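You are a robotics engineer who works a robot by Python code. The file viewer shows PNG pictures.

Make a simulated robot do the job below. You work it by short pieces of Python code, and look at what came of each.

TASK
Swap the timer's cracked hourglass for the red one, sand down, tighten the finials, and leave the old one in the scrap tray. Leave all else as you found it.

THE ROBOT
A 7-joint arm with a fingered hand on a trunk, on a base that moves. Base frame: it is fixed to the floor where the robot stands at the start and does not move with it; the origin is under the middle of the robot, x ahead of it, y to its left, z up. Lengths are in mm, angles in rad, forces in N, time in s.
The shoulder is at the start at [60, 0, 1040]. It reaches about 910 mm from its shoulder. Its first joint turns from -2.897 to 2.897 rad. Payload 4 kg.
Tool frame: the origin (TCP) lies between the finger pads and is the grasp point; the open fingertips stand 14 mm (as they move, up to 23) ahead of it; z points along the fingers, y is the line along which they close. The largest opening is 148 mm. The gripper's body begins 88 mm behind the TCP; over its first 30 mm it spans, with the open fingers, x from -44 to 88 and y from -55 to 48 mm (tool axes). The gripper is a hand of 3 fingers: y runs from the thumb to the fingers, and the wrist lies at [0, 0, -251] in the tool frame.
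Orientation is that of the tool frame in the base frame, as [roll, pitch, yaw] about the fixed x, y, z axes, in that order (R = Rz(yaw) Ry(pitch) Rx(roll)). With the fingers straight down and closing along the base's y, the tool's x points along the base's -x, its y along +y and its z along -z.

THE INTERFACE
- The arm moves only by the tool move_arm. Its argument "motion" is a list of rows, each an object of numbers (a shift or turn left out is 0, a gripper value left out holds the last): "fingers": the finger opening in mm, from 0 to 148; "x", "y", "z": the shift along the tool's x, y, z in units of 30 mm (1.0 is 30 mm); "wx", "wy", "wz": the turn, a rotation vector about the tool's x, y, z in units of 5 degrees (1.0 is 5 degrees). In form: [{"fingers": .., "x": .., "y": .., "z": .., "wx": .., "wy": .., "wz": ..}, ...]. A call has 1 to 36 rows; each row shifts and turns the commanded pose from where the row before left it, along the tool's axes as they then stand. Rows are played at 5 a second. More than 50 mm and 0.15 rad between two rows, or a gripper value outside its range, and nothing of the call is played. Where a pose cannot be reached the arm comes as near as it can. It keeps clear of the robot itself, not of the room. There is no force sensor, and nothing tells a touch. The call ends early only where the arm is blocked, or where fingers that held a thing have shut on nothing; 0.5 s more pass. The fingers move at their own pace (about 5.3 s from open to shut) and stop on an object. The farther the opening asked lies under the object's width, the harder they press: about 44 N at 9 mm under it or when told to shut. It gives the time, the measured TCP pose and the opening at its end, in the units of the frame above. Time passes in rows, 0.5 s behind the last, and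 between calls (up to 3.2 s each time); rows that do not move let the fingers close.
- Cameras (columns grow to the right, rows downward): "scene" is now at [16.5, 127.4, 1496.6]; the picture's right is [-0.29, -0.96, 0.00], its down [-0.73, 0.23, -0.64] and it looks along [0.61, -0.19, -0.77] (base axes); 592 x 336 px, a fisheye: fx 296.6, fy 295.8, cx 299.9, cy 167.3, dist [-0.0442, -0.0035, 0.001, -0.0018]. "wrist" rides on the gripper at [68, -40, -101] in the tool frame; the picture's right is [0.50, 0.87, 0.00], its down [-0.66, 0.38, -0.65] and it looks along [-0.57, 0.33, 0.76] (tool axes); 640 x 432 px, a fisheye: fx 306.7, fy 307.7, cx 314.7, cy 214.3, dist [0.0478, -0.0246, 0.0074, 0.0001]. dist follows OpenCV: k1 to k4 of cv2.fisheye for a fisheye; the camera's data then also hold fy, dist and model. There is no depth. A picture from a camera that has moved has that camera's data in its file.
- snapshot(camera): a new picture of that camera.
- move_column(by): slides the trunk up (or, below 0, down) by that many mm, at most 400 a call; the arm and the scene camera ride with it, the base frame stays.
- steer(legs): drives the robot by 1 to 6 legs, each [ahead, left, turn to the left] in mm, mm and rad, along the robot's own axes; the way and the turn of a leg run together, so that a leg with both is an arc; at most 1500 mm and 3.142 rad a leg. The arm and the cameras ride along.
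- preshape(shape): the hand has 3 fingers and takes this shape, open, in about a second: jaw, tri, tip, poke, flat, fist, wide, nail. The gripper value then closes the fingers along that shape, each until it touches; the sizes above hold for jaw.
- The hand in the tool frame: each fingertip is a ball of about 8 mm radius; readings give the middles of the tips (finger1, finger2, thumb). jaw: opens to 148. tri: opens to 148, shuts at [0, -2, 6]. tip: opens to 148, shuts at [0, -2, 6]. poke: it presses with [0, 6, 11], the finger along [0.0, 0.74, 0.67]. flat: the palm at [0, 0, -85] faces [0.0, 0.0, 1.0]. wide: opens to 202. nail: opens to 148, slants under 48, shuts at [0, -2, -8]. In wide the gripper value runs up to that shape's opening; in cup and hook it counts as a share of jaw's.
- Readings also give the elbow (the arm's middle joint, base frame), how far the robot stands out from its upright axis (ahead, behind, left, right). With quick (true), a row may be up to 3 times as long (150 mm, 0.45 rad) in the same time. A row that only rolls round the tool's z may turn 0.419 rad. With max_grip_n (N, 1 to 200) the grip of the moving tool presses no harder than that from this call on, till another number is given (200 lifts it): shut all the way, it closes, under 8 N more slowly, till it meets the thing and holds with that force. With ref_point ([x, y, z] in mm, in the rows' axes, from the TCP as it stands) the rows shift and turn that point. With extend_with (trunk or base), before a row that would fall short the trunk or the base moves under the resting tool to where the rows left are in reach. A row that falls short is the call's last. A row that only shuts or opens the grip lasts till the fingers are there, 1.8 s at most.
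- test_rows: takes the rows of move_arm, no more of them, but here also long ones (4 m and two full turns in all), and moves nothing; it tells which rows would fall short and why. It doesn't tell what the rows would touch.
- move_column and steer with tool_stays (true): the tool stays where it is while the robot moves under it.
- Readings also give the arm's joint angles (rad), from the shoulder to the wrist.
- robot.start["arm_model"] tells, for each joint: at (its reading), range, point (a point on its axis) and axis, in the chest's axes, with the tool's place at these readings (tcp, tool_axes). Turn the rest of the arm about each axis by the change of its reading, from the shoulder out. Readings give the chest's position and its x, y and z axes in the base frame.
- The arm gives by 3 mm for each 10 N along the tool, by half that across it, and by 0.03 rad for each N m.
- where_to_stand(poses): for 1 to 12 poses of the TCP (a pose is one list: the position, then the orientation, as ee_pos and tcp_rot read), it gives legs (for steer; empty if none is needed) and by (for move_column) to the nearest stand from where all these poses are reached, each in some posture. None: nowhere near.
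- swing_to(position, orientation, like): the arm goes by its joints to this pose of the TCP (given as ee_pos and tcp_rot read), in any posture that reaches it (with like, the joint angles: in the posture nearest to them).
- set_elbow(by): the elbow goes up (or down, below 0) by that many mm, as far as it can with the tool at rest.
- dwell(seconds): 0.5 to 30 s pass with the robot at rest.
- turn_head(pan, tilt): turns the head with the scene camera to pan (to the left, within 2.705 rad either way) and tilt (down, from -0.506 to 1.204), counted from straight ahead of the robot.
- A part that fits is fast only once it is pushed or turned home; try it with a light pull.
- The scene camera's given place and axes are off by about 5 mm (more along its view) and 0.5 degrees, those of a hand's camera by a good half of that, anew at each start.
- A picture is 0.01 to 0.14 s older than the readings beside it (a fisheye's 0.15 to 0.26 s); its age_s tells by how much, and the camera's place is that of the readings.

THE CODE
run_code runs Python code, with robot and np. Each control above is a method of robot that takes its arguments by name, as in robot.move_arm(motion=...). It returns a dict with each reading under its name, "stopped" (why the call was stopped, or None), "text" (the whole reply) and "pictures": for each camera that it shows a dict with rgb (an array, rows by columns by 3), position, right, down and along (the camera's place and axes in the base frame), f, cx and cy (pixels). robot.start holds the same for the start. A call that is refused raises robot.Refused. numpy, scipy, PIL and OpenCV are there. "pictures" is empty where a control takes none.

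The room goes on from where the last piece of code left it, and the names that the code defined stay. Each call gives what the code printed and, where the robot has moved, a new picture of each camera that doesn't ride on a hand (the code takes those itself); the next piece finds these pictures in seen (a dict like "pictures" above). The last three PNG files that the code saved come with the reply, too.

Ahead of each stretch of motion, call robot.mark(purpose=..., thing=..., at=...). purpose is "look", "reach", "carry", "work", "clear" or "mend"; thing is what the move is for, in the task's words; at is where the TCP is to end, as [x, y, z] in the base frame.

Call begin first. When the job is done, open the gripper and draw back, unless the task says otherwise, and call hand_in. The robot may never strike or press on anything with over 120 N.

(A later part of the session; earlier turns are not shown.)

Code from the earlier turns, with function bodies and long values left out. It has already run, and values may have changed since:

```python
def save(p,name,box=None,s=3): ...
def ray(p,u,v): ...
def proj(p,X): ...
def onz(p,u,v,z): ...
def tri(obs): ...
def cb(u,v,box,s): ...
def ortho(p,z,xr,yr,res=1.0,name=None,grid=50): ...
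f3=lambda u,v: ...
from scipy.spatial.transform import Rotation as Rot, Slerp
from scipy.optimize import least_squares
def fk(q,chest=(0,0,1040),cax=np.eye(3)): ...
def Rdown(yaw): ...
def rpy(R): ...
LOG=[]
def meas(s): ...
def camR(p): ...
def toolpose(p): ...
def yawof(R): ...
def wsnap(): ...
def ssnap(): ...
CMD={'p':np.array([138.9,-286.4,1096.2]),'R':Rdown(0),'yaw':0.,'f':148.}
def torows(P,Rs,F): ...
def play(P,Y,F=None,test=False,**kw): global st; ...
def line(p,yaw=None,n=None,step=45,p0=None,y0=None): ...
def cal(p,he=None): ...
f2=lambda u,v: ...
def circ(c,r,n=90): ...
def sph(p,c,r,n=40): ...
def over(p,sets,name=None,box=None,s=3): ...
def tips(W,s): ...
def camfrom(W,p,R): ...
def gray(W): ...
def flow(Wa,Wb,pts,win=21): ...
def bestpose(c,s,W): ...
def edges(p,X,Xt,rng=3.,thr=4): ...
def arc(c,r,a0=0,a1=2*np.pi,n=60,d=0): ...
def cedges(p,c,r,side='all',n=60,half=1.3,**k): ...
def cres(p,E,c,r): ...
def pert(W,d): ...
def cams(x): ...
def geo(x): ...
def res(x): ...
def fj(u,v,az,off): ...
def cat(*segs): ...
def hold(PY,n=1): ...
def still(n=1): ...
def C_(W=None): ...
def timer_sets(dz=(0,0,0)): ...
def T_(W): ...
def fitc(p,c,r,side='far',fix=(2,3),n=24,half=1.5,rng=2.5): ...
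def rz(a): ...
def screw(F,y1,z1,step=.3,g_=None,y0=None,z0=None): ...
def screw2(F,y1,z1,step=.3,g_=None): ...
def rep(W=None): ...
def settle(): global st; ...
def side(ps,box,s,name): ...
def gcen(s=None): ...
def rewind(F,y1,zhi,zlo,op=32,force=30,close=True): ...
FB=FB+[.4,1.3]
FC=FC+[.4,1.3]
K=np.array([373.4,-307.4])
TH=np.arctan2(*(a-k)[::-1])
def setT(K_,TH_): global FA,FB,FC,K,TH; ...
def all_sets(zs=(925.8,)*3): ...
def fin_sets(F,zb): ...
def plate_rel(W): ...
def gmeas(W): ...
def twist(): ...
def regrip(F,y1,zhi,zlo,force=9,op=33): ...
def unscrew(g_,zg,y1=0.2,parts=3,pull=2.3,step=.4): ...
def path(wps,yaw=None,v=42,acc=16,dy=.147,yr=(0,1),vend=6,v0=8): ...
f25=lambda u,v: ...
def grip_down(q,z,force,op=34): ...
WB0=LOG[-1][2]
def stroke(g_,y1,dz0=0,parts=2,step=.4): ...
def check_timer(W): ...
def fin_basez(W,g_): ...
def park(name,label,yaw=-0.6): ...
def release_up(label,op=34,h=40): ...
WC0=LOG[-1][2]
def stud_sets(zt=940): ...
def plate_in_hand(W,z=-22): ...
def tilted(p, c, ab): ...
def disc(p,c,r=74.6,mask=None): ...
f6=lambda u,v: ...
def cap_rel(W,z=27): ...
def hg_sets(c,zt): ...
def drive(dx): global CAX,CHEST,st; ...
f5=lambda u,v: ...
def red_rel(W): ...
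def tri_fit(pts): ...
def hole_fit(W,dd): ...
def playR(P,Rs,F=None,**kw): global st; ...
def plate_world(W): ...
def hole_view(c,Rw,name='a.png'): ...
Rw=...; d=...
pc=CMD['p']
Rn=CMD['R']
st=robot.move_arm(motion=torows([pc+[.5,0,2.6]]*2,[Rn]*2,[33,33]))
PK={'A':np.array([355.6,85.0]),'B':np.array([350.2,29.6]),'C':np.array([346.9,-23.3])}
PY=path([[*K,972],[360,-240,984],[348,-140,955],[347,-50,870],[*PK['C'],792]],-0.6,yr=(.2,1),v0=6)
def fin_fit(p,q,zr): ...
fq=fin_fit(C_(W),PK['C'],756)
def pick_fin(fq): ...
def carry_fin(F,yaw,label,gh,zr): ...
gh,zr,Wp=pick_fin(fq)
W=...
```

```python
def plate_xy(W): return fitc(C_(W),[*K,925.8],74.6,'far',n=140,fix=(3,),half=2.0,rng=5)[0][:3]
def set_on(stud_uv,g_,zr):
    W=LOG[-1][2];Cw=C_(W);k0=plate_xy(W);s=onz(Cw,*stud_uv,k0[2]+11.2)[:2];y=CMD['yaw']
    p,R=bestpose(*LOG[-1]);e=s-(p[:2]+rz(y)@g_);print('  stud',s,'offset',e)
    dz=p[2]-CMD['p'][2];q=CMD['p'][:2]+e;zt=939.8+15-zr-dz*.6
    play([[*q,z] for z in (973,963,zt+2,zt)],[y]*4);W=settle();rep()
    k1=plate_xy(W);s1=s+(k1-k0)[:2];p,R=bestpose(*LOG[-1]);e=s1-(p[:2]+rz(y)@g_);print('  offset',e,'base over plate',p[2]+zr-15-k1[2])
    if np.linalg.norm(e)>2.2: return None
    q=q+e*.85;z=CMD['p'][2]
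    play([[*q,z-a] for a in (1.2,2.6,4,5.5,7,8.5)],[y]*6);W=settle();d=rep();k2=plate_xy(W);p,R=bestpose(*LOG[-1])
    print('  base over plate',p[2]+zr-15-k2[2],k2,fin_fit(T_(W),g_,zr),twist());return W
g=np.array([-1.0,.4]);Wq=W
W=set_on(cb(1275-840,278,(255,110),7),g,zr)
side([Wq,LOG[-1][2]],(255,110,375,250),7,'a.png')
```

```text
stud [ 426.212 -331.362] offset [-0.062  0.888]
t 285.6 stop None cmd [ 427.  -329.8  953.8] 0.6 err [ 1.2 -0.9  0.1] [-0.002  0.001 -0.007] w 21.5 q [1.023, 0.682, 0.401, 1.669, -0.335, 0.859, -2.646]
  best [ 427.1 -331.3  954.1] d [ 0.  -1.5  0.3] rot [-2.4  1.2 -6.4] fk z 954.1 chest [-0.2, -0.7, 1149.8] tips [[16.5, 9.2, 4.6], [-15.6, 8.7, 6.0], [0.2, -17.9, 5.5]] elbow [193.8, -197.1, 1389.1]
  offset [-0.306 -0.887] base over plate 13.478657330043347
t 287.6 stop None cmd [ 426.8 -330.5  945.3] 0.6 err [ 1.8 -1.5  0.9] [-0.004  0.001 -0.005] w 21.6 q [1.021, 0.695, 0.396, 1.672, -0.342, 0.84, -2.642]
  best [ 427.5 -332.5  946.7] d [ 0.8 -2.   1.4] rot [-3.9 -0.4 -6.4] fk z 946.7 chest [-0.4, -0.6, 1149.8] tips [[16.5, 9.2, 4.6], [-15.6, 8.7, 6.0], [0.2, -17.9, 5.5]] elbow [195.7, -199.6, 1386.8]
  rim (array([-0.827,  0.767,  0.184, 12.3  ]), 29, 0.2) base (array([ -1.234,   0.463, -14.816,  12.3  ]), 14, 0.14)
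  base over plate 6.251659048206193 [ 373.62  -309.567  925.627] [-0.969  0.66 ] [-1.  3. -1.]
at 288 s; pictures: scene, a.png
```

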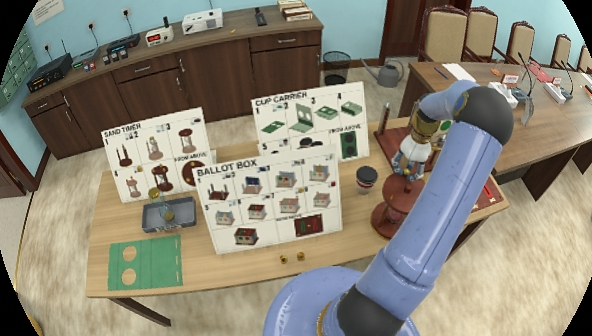

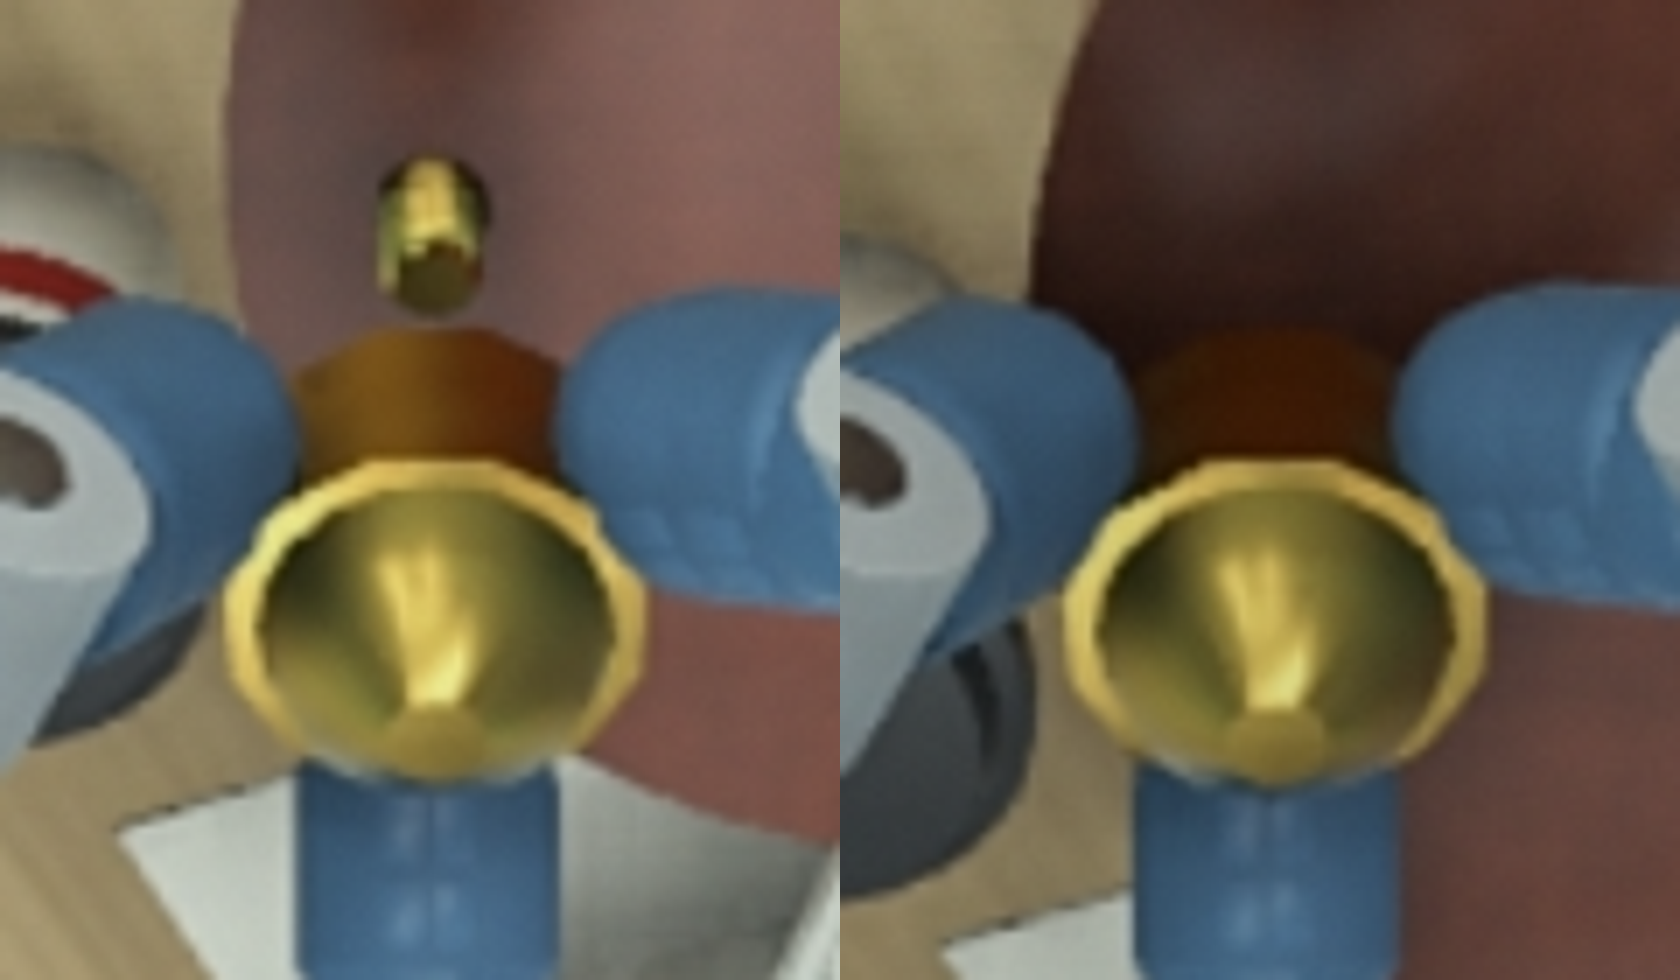

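```python
def fin_height(W,F=None):
    # finial's foot over the plate, from its rim on the stud's axis
    k=plate_xy(W);F=F+(k[:2]-K)
    v=fitc(C_(W),[*F,bestpose(*[l for l in LOG if l[2] is W][0])[0][2]+.3],12.3,'far',fix=(0,1,3),n=30,half=1.1,rng=5)
    print('  plate',k.round(2),'finial foot over plate',round(v[0][2]-15-k[2],2),v[1:]);return v[0][2]-15-k[2]
print('ref tight C',fin_height(WC0,FC),'ref tight B',fin_height(WB0,FB))
fin_height(W,FC);Ws=[W]
robot.mark(purpose='work',thing='third finial (screw on)',at=[*FC,941])
ok=stroke(g,-5.78,dz0=0,parts=2);W=settle();rep();fin_height(W,FC);Ws.append(W)
side(Ws,(255,110,375,250),7,'a.png')
```

```text
plate [ 373.17 -308.12  925.5 ] finial foot over plate 0.86 (25, 0.43)
  plate [ 372.58 -307.73  925.27] finial foot over plate 0.02 (27, 0.53)
ref tight C 0.858355149360932 ref tight B 0.021444973987286176
  plate [ 373.62 -309.57  925.63] finial foot over plate 6.82 (25, 0.43)
t 290.0 stop None cmd [ 424.6 -330.9  944.5] -2.59 err [ 1.7 -0.5  0.5] [ 0.004 -0.006 -0.001] w 21.0 q [0.485, 0.686, -0.349, 1.677, 0.307, 0.831, 0.051]
  best [ 426.  -331.2  945.4] d [ 1.4 -0.3  0.9] rot [ 4.2 -5.8 -1.5] fk z 945.8 chest [-0.3, -0.5, 1149.8] tips [[16.4, 9.5, 6.6], [-15.6, 8.7, 6.0], [0.2, -17.9, 5.5]] elbow [265.3, -124.7, 1388.4]
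  twist [ 0.  3. -1.] turned -3.19
t 292.2 stop None cmd [ 426.8 -330.6  943.7] -5.78 err [ 0.9 -1.3  1.2] [-0.001  0.001 -0.006] w 21.4 q [0.058, 0.953, -1.033, 1.669, 0.918, 1.079, 2.838]
  best [ 427.  -332.5  945.3] d [ 0.2 -1.9  1.6] rot [-0.  -0.  -9.3] fk z 945.7 chest [-0.4, -0.9, 1149.6] tips [[15.8, 9.6, 5.0], [-15.6, 8.7, 6.0], [-0.2, -18.3, 5.5]] elbow [343.6, -45.4, 1329.3]
  twist [ 2.  1. -2.] turned -6.38
  best [ 426.9 -332.7  945.1] d [ 0.2 -2.1  1.3] rot [-0.9  2.1 -9. ] fk z 945.3 chest [-0.3, -0.9, 1149.6] tips [[15.8, 9.6, 5.0], [-15.6, 8.7, 6.0], [-0.2, -18.3, 5.5]] elbow [343.6, -45.4, 1329.3]
  plate [ 372.98 -309.51  925.37] finial foot over plate 5.66 (27, 0.34)
at 293 s; pictures: scene, a.png
```

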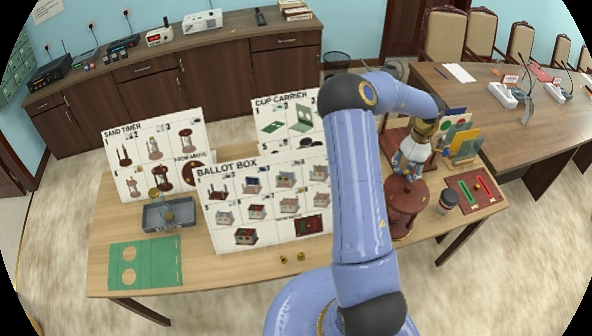

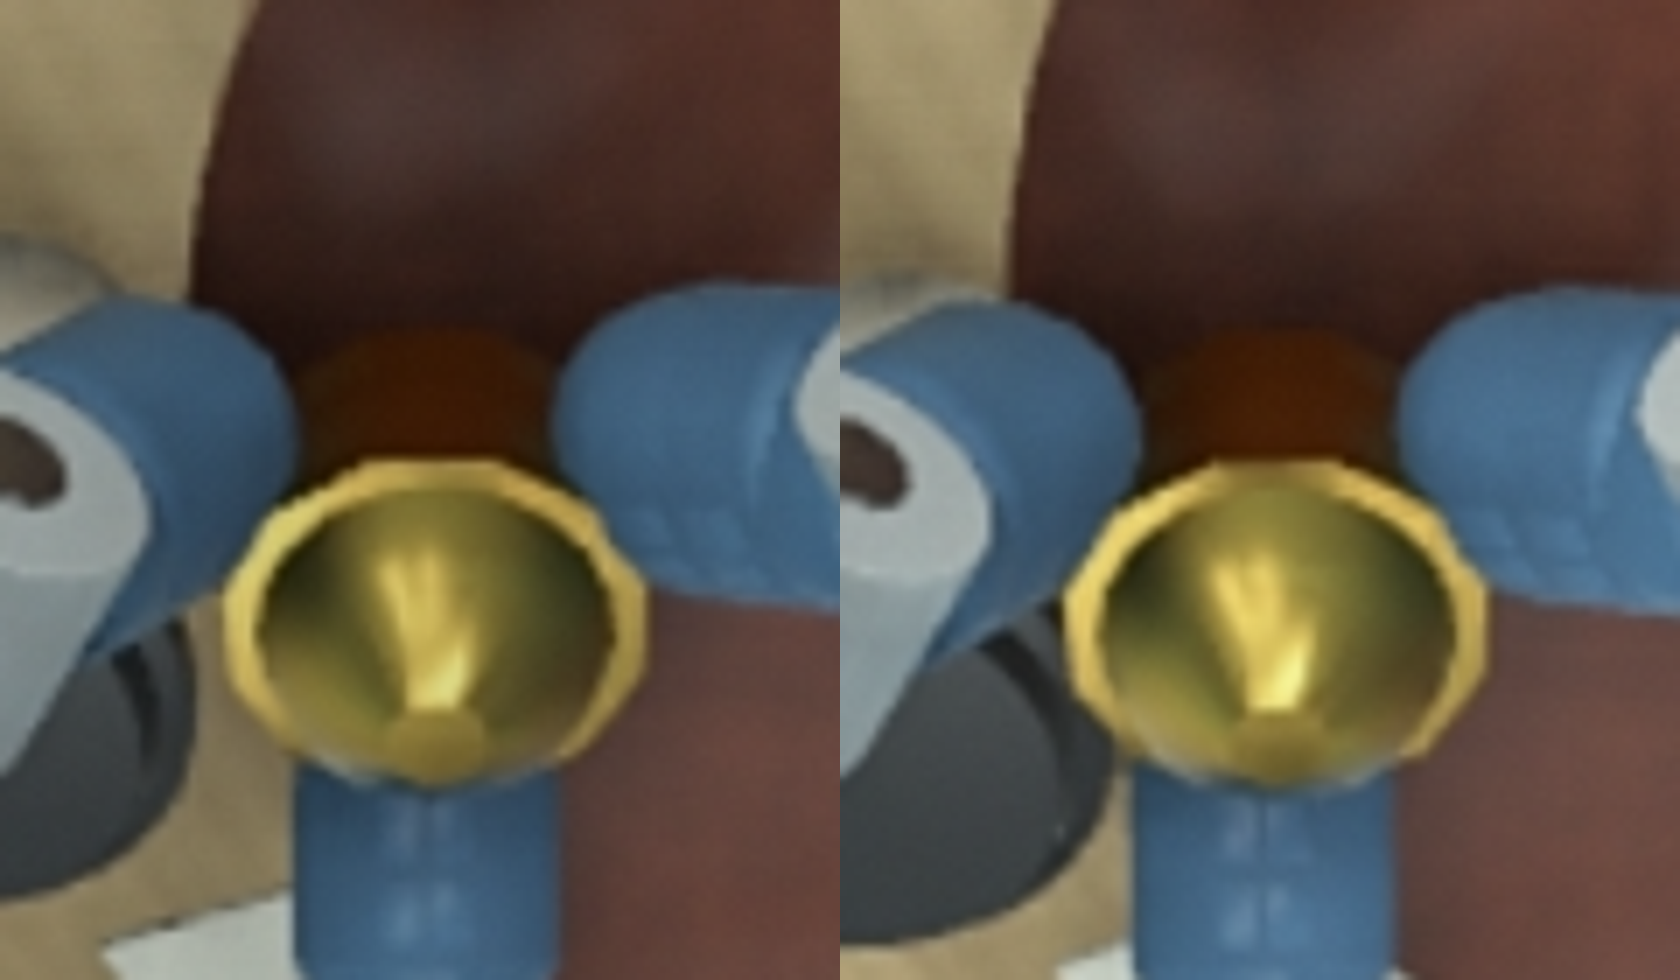

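```python
setT([373.3,-309.2],TH)
Fc=CMD['p'][:2]+rz(CMD['yaw'])@g;print(Fc)
ok=True
for z in (945.0,943.6):
    g=regrip(Fc,0.6,949,z,9)
    if np.linalg.norm(g)>2.5 or not check_timer(LOG[-1][2]): ok=False;break
    fin_height(LOG[-1][2],FC)
    ok=stroke(g,-5.78,parts=1)
    if not ok: break
if ok:
    g=regrip(Fc,0.6,949,942.6,10);W=LOG[-1][2];fin_height(W,FC);Ws=[W]
over(C_(),all_sets((0,0,927.5)),'a.png',(200,0,560,300),4)
```

```text
[ 425.703 -330.763]
t 298.7 stop None cmd [ 425.7 -330.8  945. ] 0.6 err [ 0.5 -1.5 -0.7] [-0.002 -0.003 -0.003] w 20.2 q [1.035, 0.7, 0.41, 1.676, -0.351, 0.836, -2.641]
  best [ 426.5 -331.9  944.6] d [ 0.8 -1.1 -0.4] rot [-0.5 -4.4 -2.8] fk z 944.8 chest [-1.0, -0.2, 1150.0] tips [[14.9, 9.0, 5.1], [-16.0, 8.6, 6.1], [-0.3, -18.1, 5.6]] elbow [197.9, -201.5, 1388.2]
  g [-0.3   0.16] img [-0.46  0.06] tips [ 0.43 -0.21] w 20.1
  plate (array([ 373.447, -308.983,  925.594,   74.6  ]), 91, 0.1)
  plate [ 373.48 -309.03  925.64] finial foot over plate 5.7 (26, 0.59)
t 302.9 stop None cmd [ 425.7 -330.8  943.5] -5.78 err [ 0.9 -2.1  0. ] [ 0.003 -0.005 -0.003] w 20.4 q [0.059, 0.955, -1.033, 1.672, 0.929, 1.079, 2.822]
  best [ 426.8 -332.3  943.9] d [ 1.1 -1.5  0.5] rot [ 3.6 -5.9 -2.8] fk z 944.4 chest [-0.4, 1.3, 1148.6] tips [[14.5, 8.3, 5.8], [-14.4, 8.7, 6.7], [-0.3, -18.1, 5.6]] elbow [340.9, -48.3, 1328.4]
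  twist [ 2. -4. -1.] turned -6.38
t 308.9 stop None cmd [ 425.7 -330.8  943.6] 0.6 err [ 2.3 -0.6 -0.7] [-0.003  0.    -0.006] w 18.9 q [1.005, 0.695, 0.374, 1.676, -0.323, 0.831, -2.655]
  best [ 426.4 -331.5  943.1] d [ 0.7 -0.8 -0.5] rot [-2.1 -0.1 -7.3] fk z 943.4 chest [0.4, 0.7, 1149.8] tips [[14.5, 8.3, 5.8], [-15.1, 8.6, 5.9], [-0.3, -18.1, 5.6]] elbow [197.9, -198.0, 1384.7]
  g [-0.51 -0.07] img [-1.02 -0.36] tips [ 0.39 -0.7 ] w 20.4
  plate (array([ 373.299, -309.019,  924.924,   74.6  ]), 89, 0.12)
  plate [ 373.31 -308.99  924.92] finial foot over plate 4.41 (22, 0.27)
t 313.1 stop None cmd [ 425.7 -330.8  942.1] -5.78 err [ 1.4 -0.4 -0.4] [ 0.     0.001 -0.011] w 20.3 q [0.045, 0.977, -1.056, 1.672, 0.951, 1.091, 2.82]
  best [ 426.8 -331.5  941.7] d [ 1.1 -0.7 -0.3] rot [  1.2   0.2 -10.8] fk z 941.9 chest [0.3, 0.7, 1150.1] tips [[14.5, 8.6, 4.4], [-14.5, 8.9, 6.6], [-0.3, -18.1, 5.6]] elbow [348.4, -43.1, 1323.1]
  twist [ 3. -4. -1.] turned -6.38
t 319.9 stop None cmd [ 425.7 -330.8  942.6] 0.6 err [ 2.3 -0.7 -1.2] [-0.002  0.003 -0.005] w 20.6 q [0.99, 0.695, 0.354, 1.672, -0.307, 0.831, -2.667]
  best [ 426.7 -331.4  942.8] d [ 1.  -0.6  0.2] rot [-1.   2.  -6.2] fk z 943.6 chest [-0.7, -0.4, 1150.4] tips [[15.1, 8.9, 4.8], [-15.8, 9.0, 6.4], [-0.3, -18.1, 5.6]] elbow [202.7, -195.4, 1386.4]
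  g [-0.57  0.23] img [-1.22 -0.14] tips [ 0.38 -0.16] w 20.6
  plate [ 373.04 -308.96  925.61] finial foot over plate 3.24 (21, 0.16)
at 320 s; pictures: scene, a.png
```

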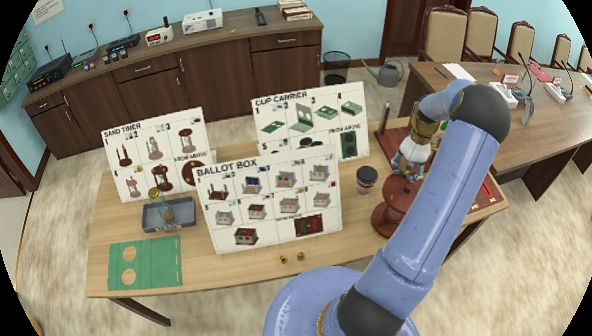

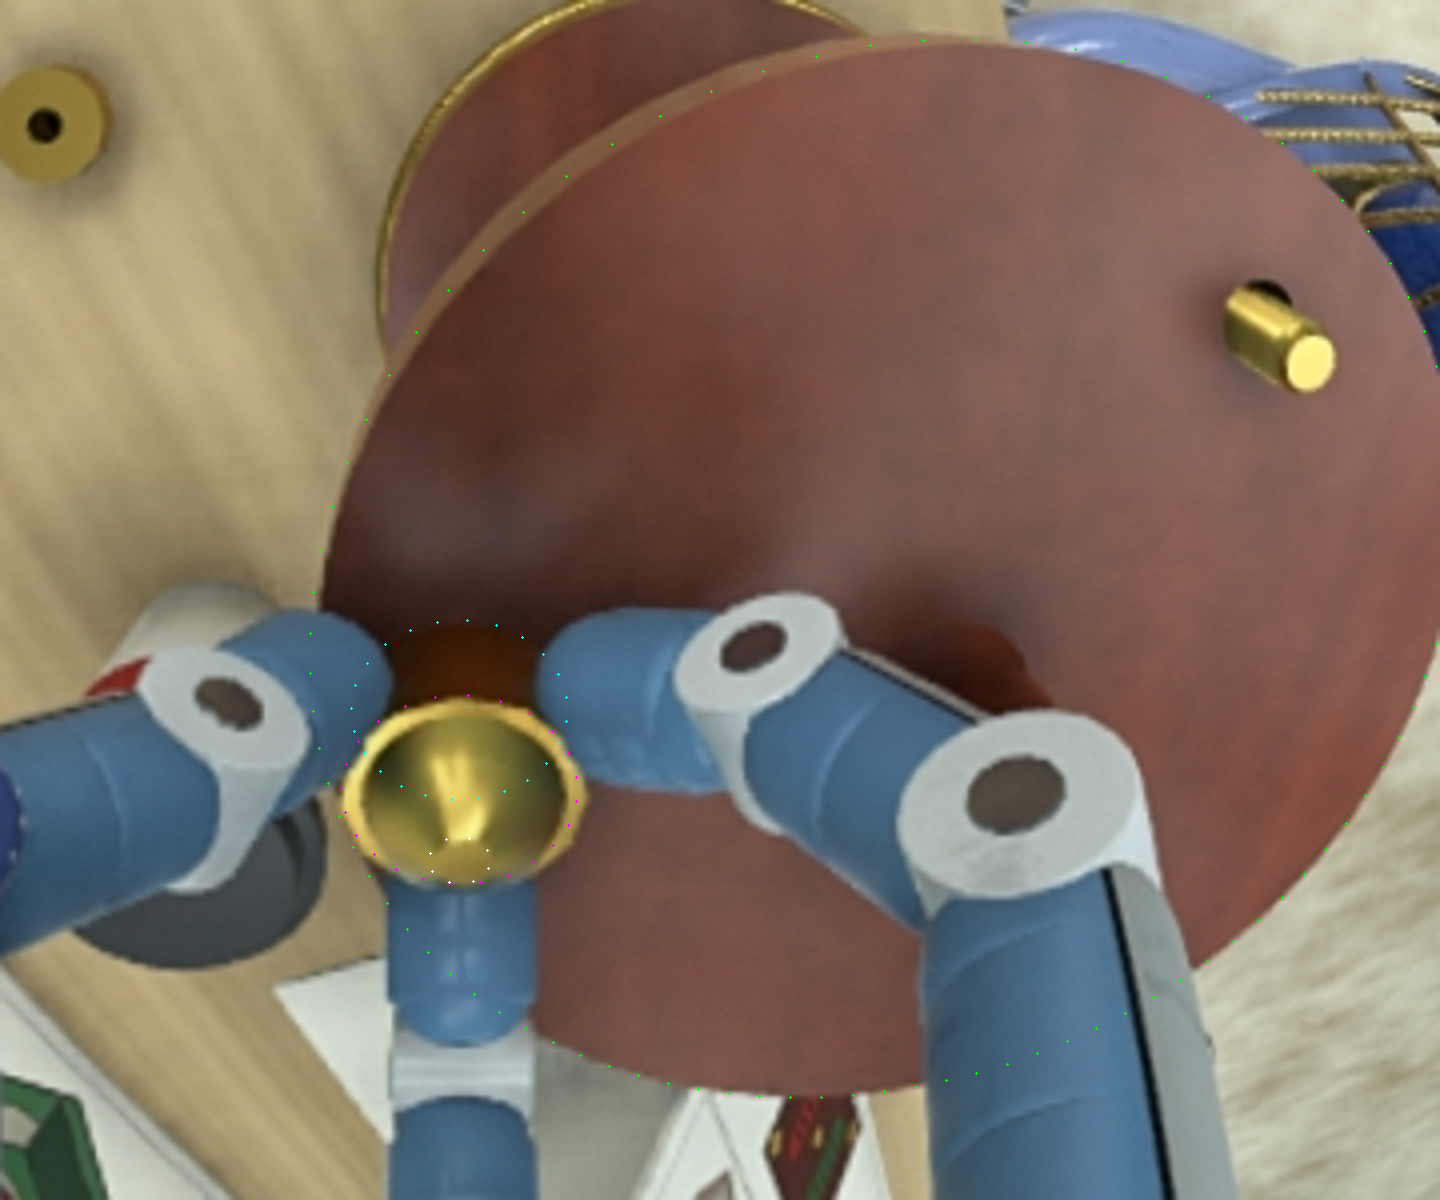

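```python
def phase(W,g_=None):
    p=T_(W);v=fitc(p,[-.5,0,.3],12.3,'all',n=40,rng=4)[0]
    E=np.vstack([cedges(p,v[:3],12.3,'near',n=100,half=2.0,rng=1.5)])
    X=np.array([onz(p,*e,v[2]) for e in E])[:,:2]-v[:2];a=np.arctan2(X[:,1],X[:,0]);r=np.hypot(*X.T)
    A=np.c_[np.ones_like(a),np.cos(a),np.sin(a),np.cos(2*a),np.sin(2*a),np.cos(12*a),np.sin(12*a)]
    s=least_squares(lambda c:A@c-r,[12.3,0,0,0,0,0,0],loss='cauchy',f_scale=.1).x
    return round(np.degrees(np.arctan2(s[6],s[5]))/12,1),round(float(np.hypot(s[5],s[6])),2)
for i,(c,s,W_) in enumerate(LOG):
    if i and LOG[i-1][1]['clock']+.45<s['clock']<LOG[i-1][1]['clock']+.65 and np.allclose(c['p'],LOG[i-1][0]['p']) and c['p'][2]<952 and s['clock']>80:
        for n,F in (('B',FB),('C',FC)):
            if np.linalg.norm(c['p'][:2]-F)<6: print(n,s['clock'],round(c['yaw'],2),phase(W_),end='');fin_height(W_,F)
```

```text
B 85.4 -5.78 (np.float64(4.9), 0.15)  plate [ 372.57 -307.77  925.29] finial foot over plate 0.04 (27, 0.55)
B 90.6 0.65 (np.float64(3.8), 0.14)  plate [ 373.   -307.38  925.03] finial foot over plate 1.43 (26, 0.65)
B 97.3 -5.85 (np.float64(-13.7), 0.14)  plate [ 372.36 -307.43  925.67] finial foot over plate 1.55 (28, 0.71)
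B 107.5 -5.85 (np.float64(-4.2), 0.14)  plate [ 372.39 -307.54  924.78] finial foot over plate 2.56 (27, 0.33)
B 117.7 -5.85 (np.float64(0.2), 0.15)  plate [ 372.1  -307.07  925.27] finial foot over plate 4.14 (23, 0.38)
B 122.5 0.55 (np.float64(0.7), 0.12)  plate [ 372.21 -308.42  925.33] finial foot over plate 9.64 (22, 0.35)
C 135.9 -5.78 (np.float64(6.3), 0.17)  plate [ 373.17 -308.12  925.5 ] finial foot over plate 0.86 (25, 0.43)
C 146.6 -5.78 (np.float64(11.1), 0.14)  plate [ 373.12 -308.1   925.3 ] finial foot over plate 1.76 (26, 0.59)
C 156.9 -5.78 (np.float64(14.9), 0.15)  plate [ 373.02 -308.    925.27] finial foot over plate 2.96 (24, 0.46)
C 167.0 -5.78 (np.float64(-13.7), 0.15)  plate [ 372.64 -308.15  925.93] finial foot over plate 4.5 (26, 0.28)
C 171.8 0.6 (np.float64(-12.2), 0.15)  plate [ 373.77 -307.75  925.57] finial foot over plate 9.11 (20, 0.5)
C 288.1 0.6 (np.float64(-13.7), 0.15)  plate [ 373.62 -309.57  925.63] finial foot over plate 6.82 (25, 0.43)
C 292.7 -5.78 (np.float64(-13.2), 0.14)  plate [ 372.97 -309.49  925.36] finial foot over plate 5.65 (27, 0.35)
C 299.2 0.6 (np.float64(9.5), 0.16)  plate [ 373.48 -309.03  925.64] finial foot over plate 5.7 (26, 0.59)
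C 309.4 0.6 (np.float64(6.6), 0.16)  plate [ 373.31 -308.99  924.92] finial foot over plate 4.41 (22, 0.27)
C 320.4 0.6 (np.float64(2.8), 0.12)  plate [ 373.04 -308.96  925.61] finial foot over plate 3.24 (21, 0.16)
at 320 s; pictures: none, as the robot has not moved
```

```python
def dph(a,b): return (a-b+15)%30-15
def rundown(g_,ys,ph0,force=None,step=.41):
    y0=CMD['yaw'];z0=CMD['p'][2];F=CMD['p'][:2]+rz(y0)@g_;kw={} if force is None else {'max_grip_n':force}
    for y in ys:
        W=play(*screw(F,y,z0+1.25*(y-y0)/6.283,step,g_),**kw);ph=phase(W);tw=twist()
        k=fitc(C_(W),[*K,925.8],74.6,'far',n=120,half=2.0,rng=8)
        print('  phase',ph,'slip',round(dph(ph[0],ph0),1),'twist',tw,'plate',k[0][:2].round(1),k[1:],'dz',round(bestpose(*LOG[-1])[0][2]-CMD['p'][2],1))
        if abs(dph(ph[0],ph0))>4 or abs(tw).max()>12 or np.linalg.norm(k[0][:2]-K)>4.5 or st['stopped']: return True
    return False
ph0=phase(W)[0]
t=rundown(g,[-3.4,-4.2,-5.0,-5.78],ph0,8)
W=settle();rep();print(t,phase(W));fin_height(W,FC)
side([Ws[0],W],(255,110,375,250),7,'a.png')
```

```text
t 322.9 stop None cmd [ 424.6 -330.5  941.8] -3.4 err [ 1.6 -0.  -0.7] [ 0.006 -0.001 -0.007] w 20.9 q [0.314, 0.752, -0.597, 1.676, 0.527, 0.883, 0.707]
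  phase (np.float64(7.9), 0.13) slip 5.1 twist [-1.  4. -4.] plate [ 373.6 -307.1] (80, 0.19) dz -0.1
  best [ 425.1 -331.3  941.8] d [ 0.5 -0.8 -0. ] rot [ 4.2 -4.6 -6.4] fk z 942.2 chest [0.6, 0.9, 1150.5] tips [[16.6, 8.4, 4.4], [-14.8, 8.0, 4.6], [0.1, -18.2, 5.9]] elbow [294.8, -96.2, 1375.1]
True (np.float64(6.6), 0.15)
  plate [ 374.92 -308.7   926.5 ] finial foot over plate 0.44 (24, 0.45)
at 323 s; pictures: scene, a.png
```

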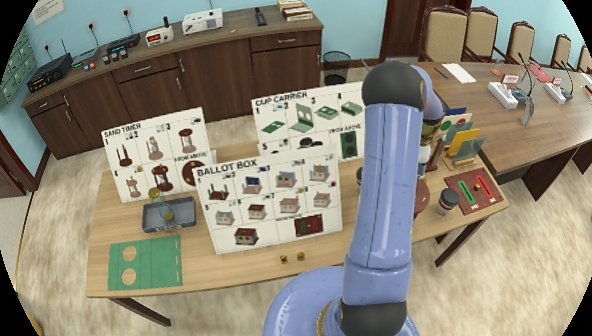

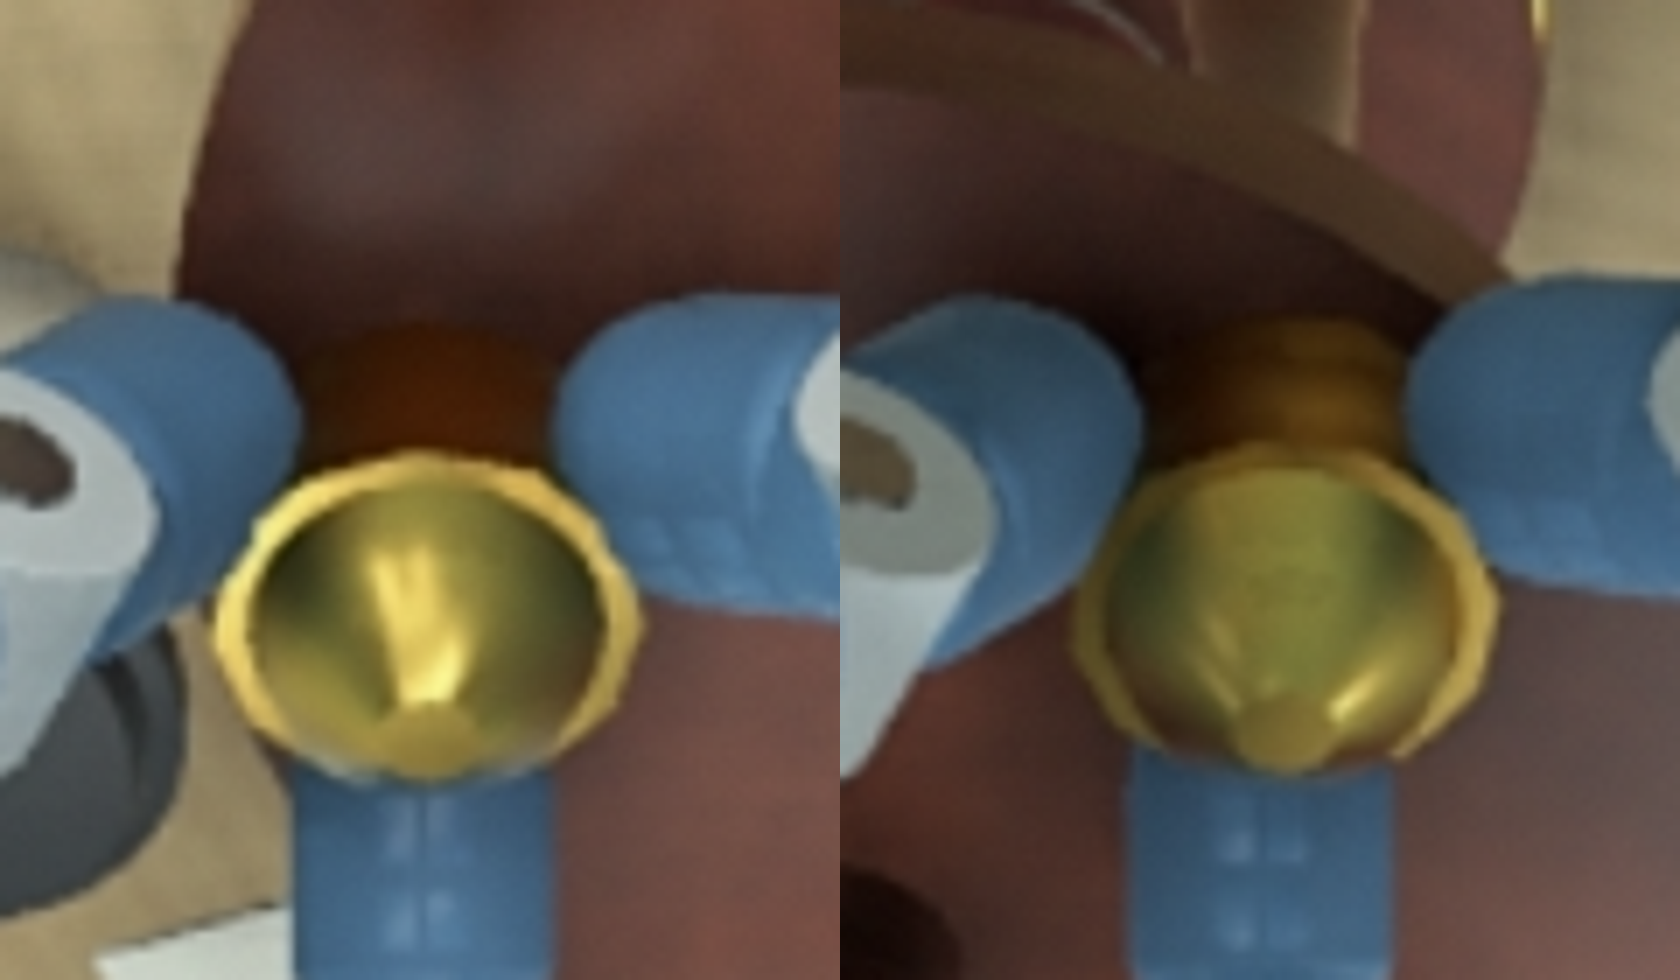

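```python
ph0=phase(W)[0];Ws=[W]
t=rundown(g,[-3.7,-4.4,-5.1,-5.78],ph0)
W=settle();rep();print(t,phase(W));fin_height(W,FC)
side([Ws[0],W],(255,110,375,250),7,'a.png')
```

```text
t 324.1 stop None cmd [ 424.7 -330.4  941.7] -3.7 err [ 1.2  0.9 -0.9] [ 0.004 -0.006 -0.005] w 21.0 q [0.272, 0.77, -0.658, 1.682, 0.588, 0.894, 0.96]
  phase (np.float64(8.6), 0.17) slip 2.0 twist [-5.  2. -0.] plate [ 375.2 -307. ] (78, 0.14) dz -0.4
t 325.0 stop None cmd [ 425.1 -330.3  941.6] -4.4 err [ 2.  -0.2  0.5] [ 0.005 -0.006 -0.007] w 20.6 q [0.182, 0.829, -0.803, 1.681, 0.719, 0.951, 1.574]
  phase (np.float64(-10.4), 0.06) slip 13.0 twist [-1. -0. -4.] plate [ 373.9 -307.4] (78, 0.15) dz 0.2
  best [ 426.4 -330.7  941.8] d [ 1.3 -0.4  0.2] rot [ 5.3 -6.  -6.7] fk z 941.8 chest [0.8, 0.8, 1150.5] tips [[15.3, 9.0, 4.7], [-14.6, 8.7, 4.7], [-0.3, -18.3, 5.9]] elbow [317.4, -75.0, 1359.7]
True (np.float64(5.8), 0.2)
  plate [ 372.91 -308.93  925.25] finial foot over plate 0.03 (19, 0.51)
at 325 s; pictures: scene, a.png
```

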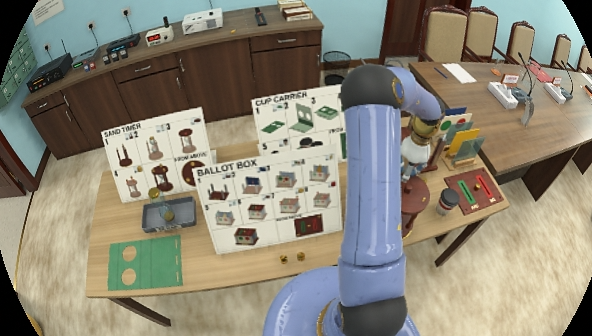

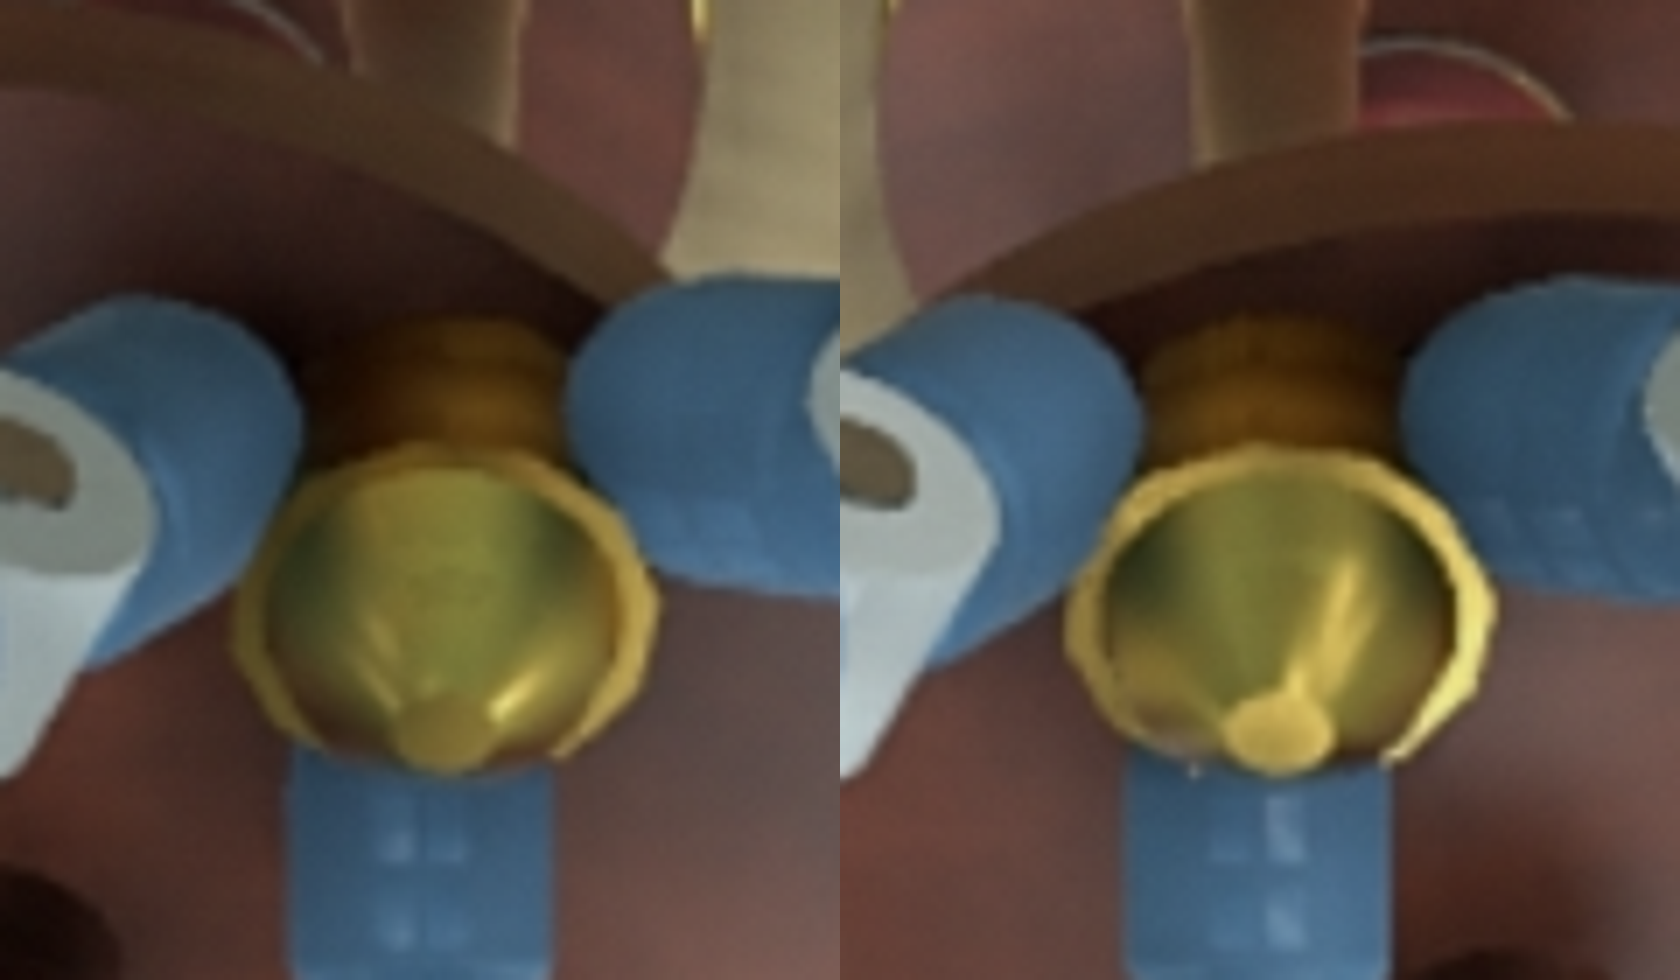

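```python
def phase(W):
    p=T_(W);best=[]
    for c0 in ([-1.2,0],[-.3,-1],[0,.6],[-1.5,1],[-1.6,-1],[.8,-.2]):
        v=np.r_[c0,.3]
        for rng in (3,1.5):
            E=cedges(p,v,12.3,'near',n=100,half=2.0,rng=rng)
            X=np.array([onz(p,*e,v[2]) for e in E])[:,:2]-v[:2];a=np.arctan2(X[:,1],X[:,0]);r=np.hypot(*X.T)
            A=np.c_[np.ones_like(a),np.cos(a),np.sin(a),np.cos(12*a),np.sin(12*a)]
            s=least_squares(lambda c:A@c-r,[12.3,0,0,0,0],loss='cauchy',f_scale=.12);v[:2]+=s.x[1:3]
        best.append((int((abs(s.fun)<.12).sum()),round(float(np.degrees(np.arctan2(s.x[4],s.x[3]))/12),1),round(float(np.hypot(*s.x[3:])),2),v[:2].round(2)))
    b=max(best,key=lambda t:t[0]);return b[1],b[2],b[0],b[3]
for l in LOG[-6:]: print(round(l[0]['yaw'],2),phase(l[2]))
ph0=phase(W)[0];Ws=[W]
t=rundown(g,[-5.15,-5.8],ph0)
W=settle();rep();print(t,phase(W));fin_height(W,FC)
side([Ws[0],W],(255,110,375,250),7,'a.png')
```

```text
0.6 (3.0, 0.12, 79, array([-1.26, -0.15]))
-3.4 (8.3, 0.15, 76, array([-2.44,  0.61]))
-3.4 (7.7, 0.15, 76, array([-2.28,  0.37]))
-3.7 (8.2, 0.18, 76, array([-2.07,  0.62]))
-4.4 (7.1, 0.19, 72, array([-2.22,  0.28]))
-4.4 (5.9, 0.2, 71, array([-2.03,  0.2 ]))
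t 326.3 stop None cmd [ 425.6 -330.5  941.5] -5.15 err [ 1.2 -1.2  0.2] [ 0.002 -0.006 -0.009] w 22.3 q [0.103, 0.902, -0.942, 1.677, 0.85, 1.019, 2.246]
  phase (6.1, 0.16, 82, array([-1.53,  0.12])) slip 0.2 twist [ 3. -2. -2.] plate [ 374.4 -307.2] (79, 0.18) dz 0.5
t 327.2 stop None cmd [ 425.7 -330.8  941.3] -5.8 err [ 1.6 -1.4  0.6] [-0.004 -0.002 -0.004] w 20.9 q [0.04, 0.979, -1.065, 1.677, 0.96, 1.091, 2.826]
  phase (-8.7, 0.16, 86, array([-1.76,  0.62])) slip -14.6 twist [ -6. -10.  -2.] plate [ 373.4 -307.4] (90, 0.13) dz 0.8
  best [ 426.4 -332.2  941.7] d [ 0.6 -1.4  0.4] rot [-0.3 -3.  -1.4] fk z 942.6 chest [0.8, 0.5, 1150.3] tips [[17.1, 6.9, 5.0], [-13.8, 10.0, 4.9], [-0.2, -18.7, 5.6]] elbow [349.0, -42.7, 1322.7]
True (-9.5, 0.15, 88, array([-1.35,  0.42]))
  plate [ 372.3  -308.49  925.77] finial foot over plate 1.07 (24, 0.51)
at 328 s; pictures: scene, a.png
```

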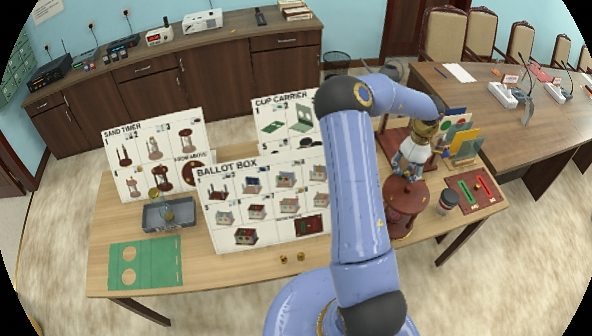

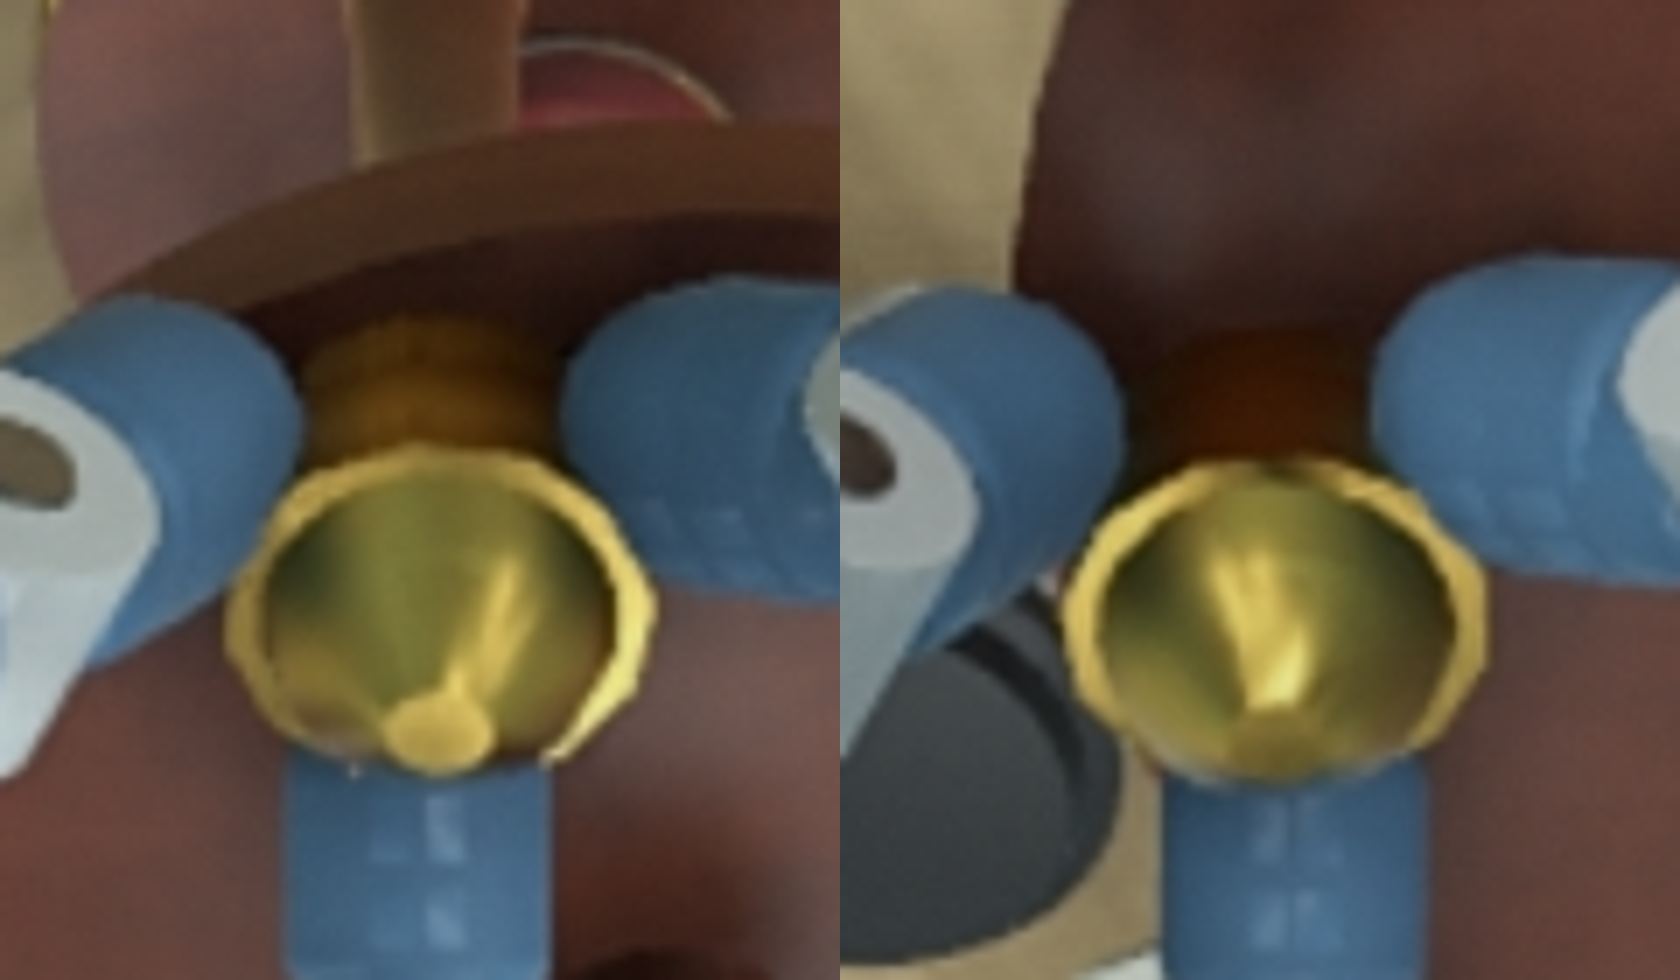

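```python
def absang(W):
    ph=phase(W);a=np.degrees(yawof(bestpose(*[l for l in LOG if l[2] is W][0])[1]))+ph[0];return a%30,ph
def snug(g_,n,force,da=.12):
    W=LOG[-1][2];a0,ph=absang(W);k0=plate_xy(W);F=CMD['p'][:2]+rz(CMD['yaw'])@g_;out=[W]
    for i in range(n):
        play(*screw(F,CMD['yaw']-da,CMD['p'][2],.41,g_),max_grip_n=force);W=settle();rep();a,ph=absang(W);k=plate_xy(W);tw=twist();out.append(W)
        print('  finial turned',round(dph(a,a0),1),ph,'twist',tw,'timer moved',(k-k0).round(1));a0=a
        if abs(tw).max()>22 or np.linalg.norm((k-k0)[:2])>2.5: break
    return out
robot.mark(purpose='work',thing='third finial (tighten)',at=[*FC,941])
Ws=snug(g,2,11)
side(Ws,(245,110,385,270),4.3,'a.png')
```

```text
t 328.4 stop None cmd [ 425.7 -330.9  941.3] -5.92 err [ 0.6 -1.3  1.1] [-0.004 -0.002  0.007] w 20.7 q [0.033, 0.99, -1.082, 1.676, 0.974, 1.103, 2.929]
  best [ 426.4 -332.6  942.6] d [ 0.7 -1.7  1.3] rot [-4.3 -4.   6. ] fk z 942.9 chest [0.9, 0.6, 1150.3] tips [[18.3, 7.2, 5.8], [-13.4, 7.2, 5.1], [0.5, -18.0, 6.2]] elbow [350.5, -42.4, 1319.9]
  finial turned -4.6 (-7.6, 0.11, 35, array([-1.4 ,  0.41])) twist [-4.  4. -6.] timer moved [-1.4 -0.   0.2]
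t 329.6 stop None cmd [ 425.7 -331.   941.3] -6.04 err [-1.  -1.5 -0.2] [ 0.    -0.003 -0.002] w 22.4 q [-0.003, 1.066, -1.176, 1.676, 1.072, 1.175, 3.004]
  best [ 426.1 -333.   941.5] d [ 0.3 -2.1  0.1] rot [-2.4 -1.9 -3. ] fk z 941.5 chest [-1.6, -0.0, 1150.9] tips [[15.2, 8.5, 4.7], [-17.4, 6.0, 5.1], [0.1, -16.8, 4.8]] elbow [362.8, -32.6, 1301.0]
  finial turned 13.7 (13.5, 0.16, 56, array([-0.82,  1.22])) twist [-4. 13.  2.] timer moved [ 0.1  0.6 -0.4]
at 330 s; pictures: scene, a.png
```

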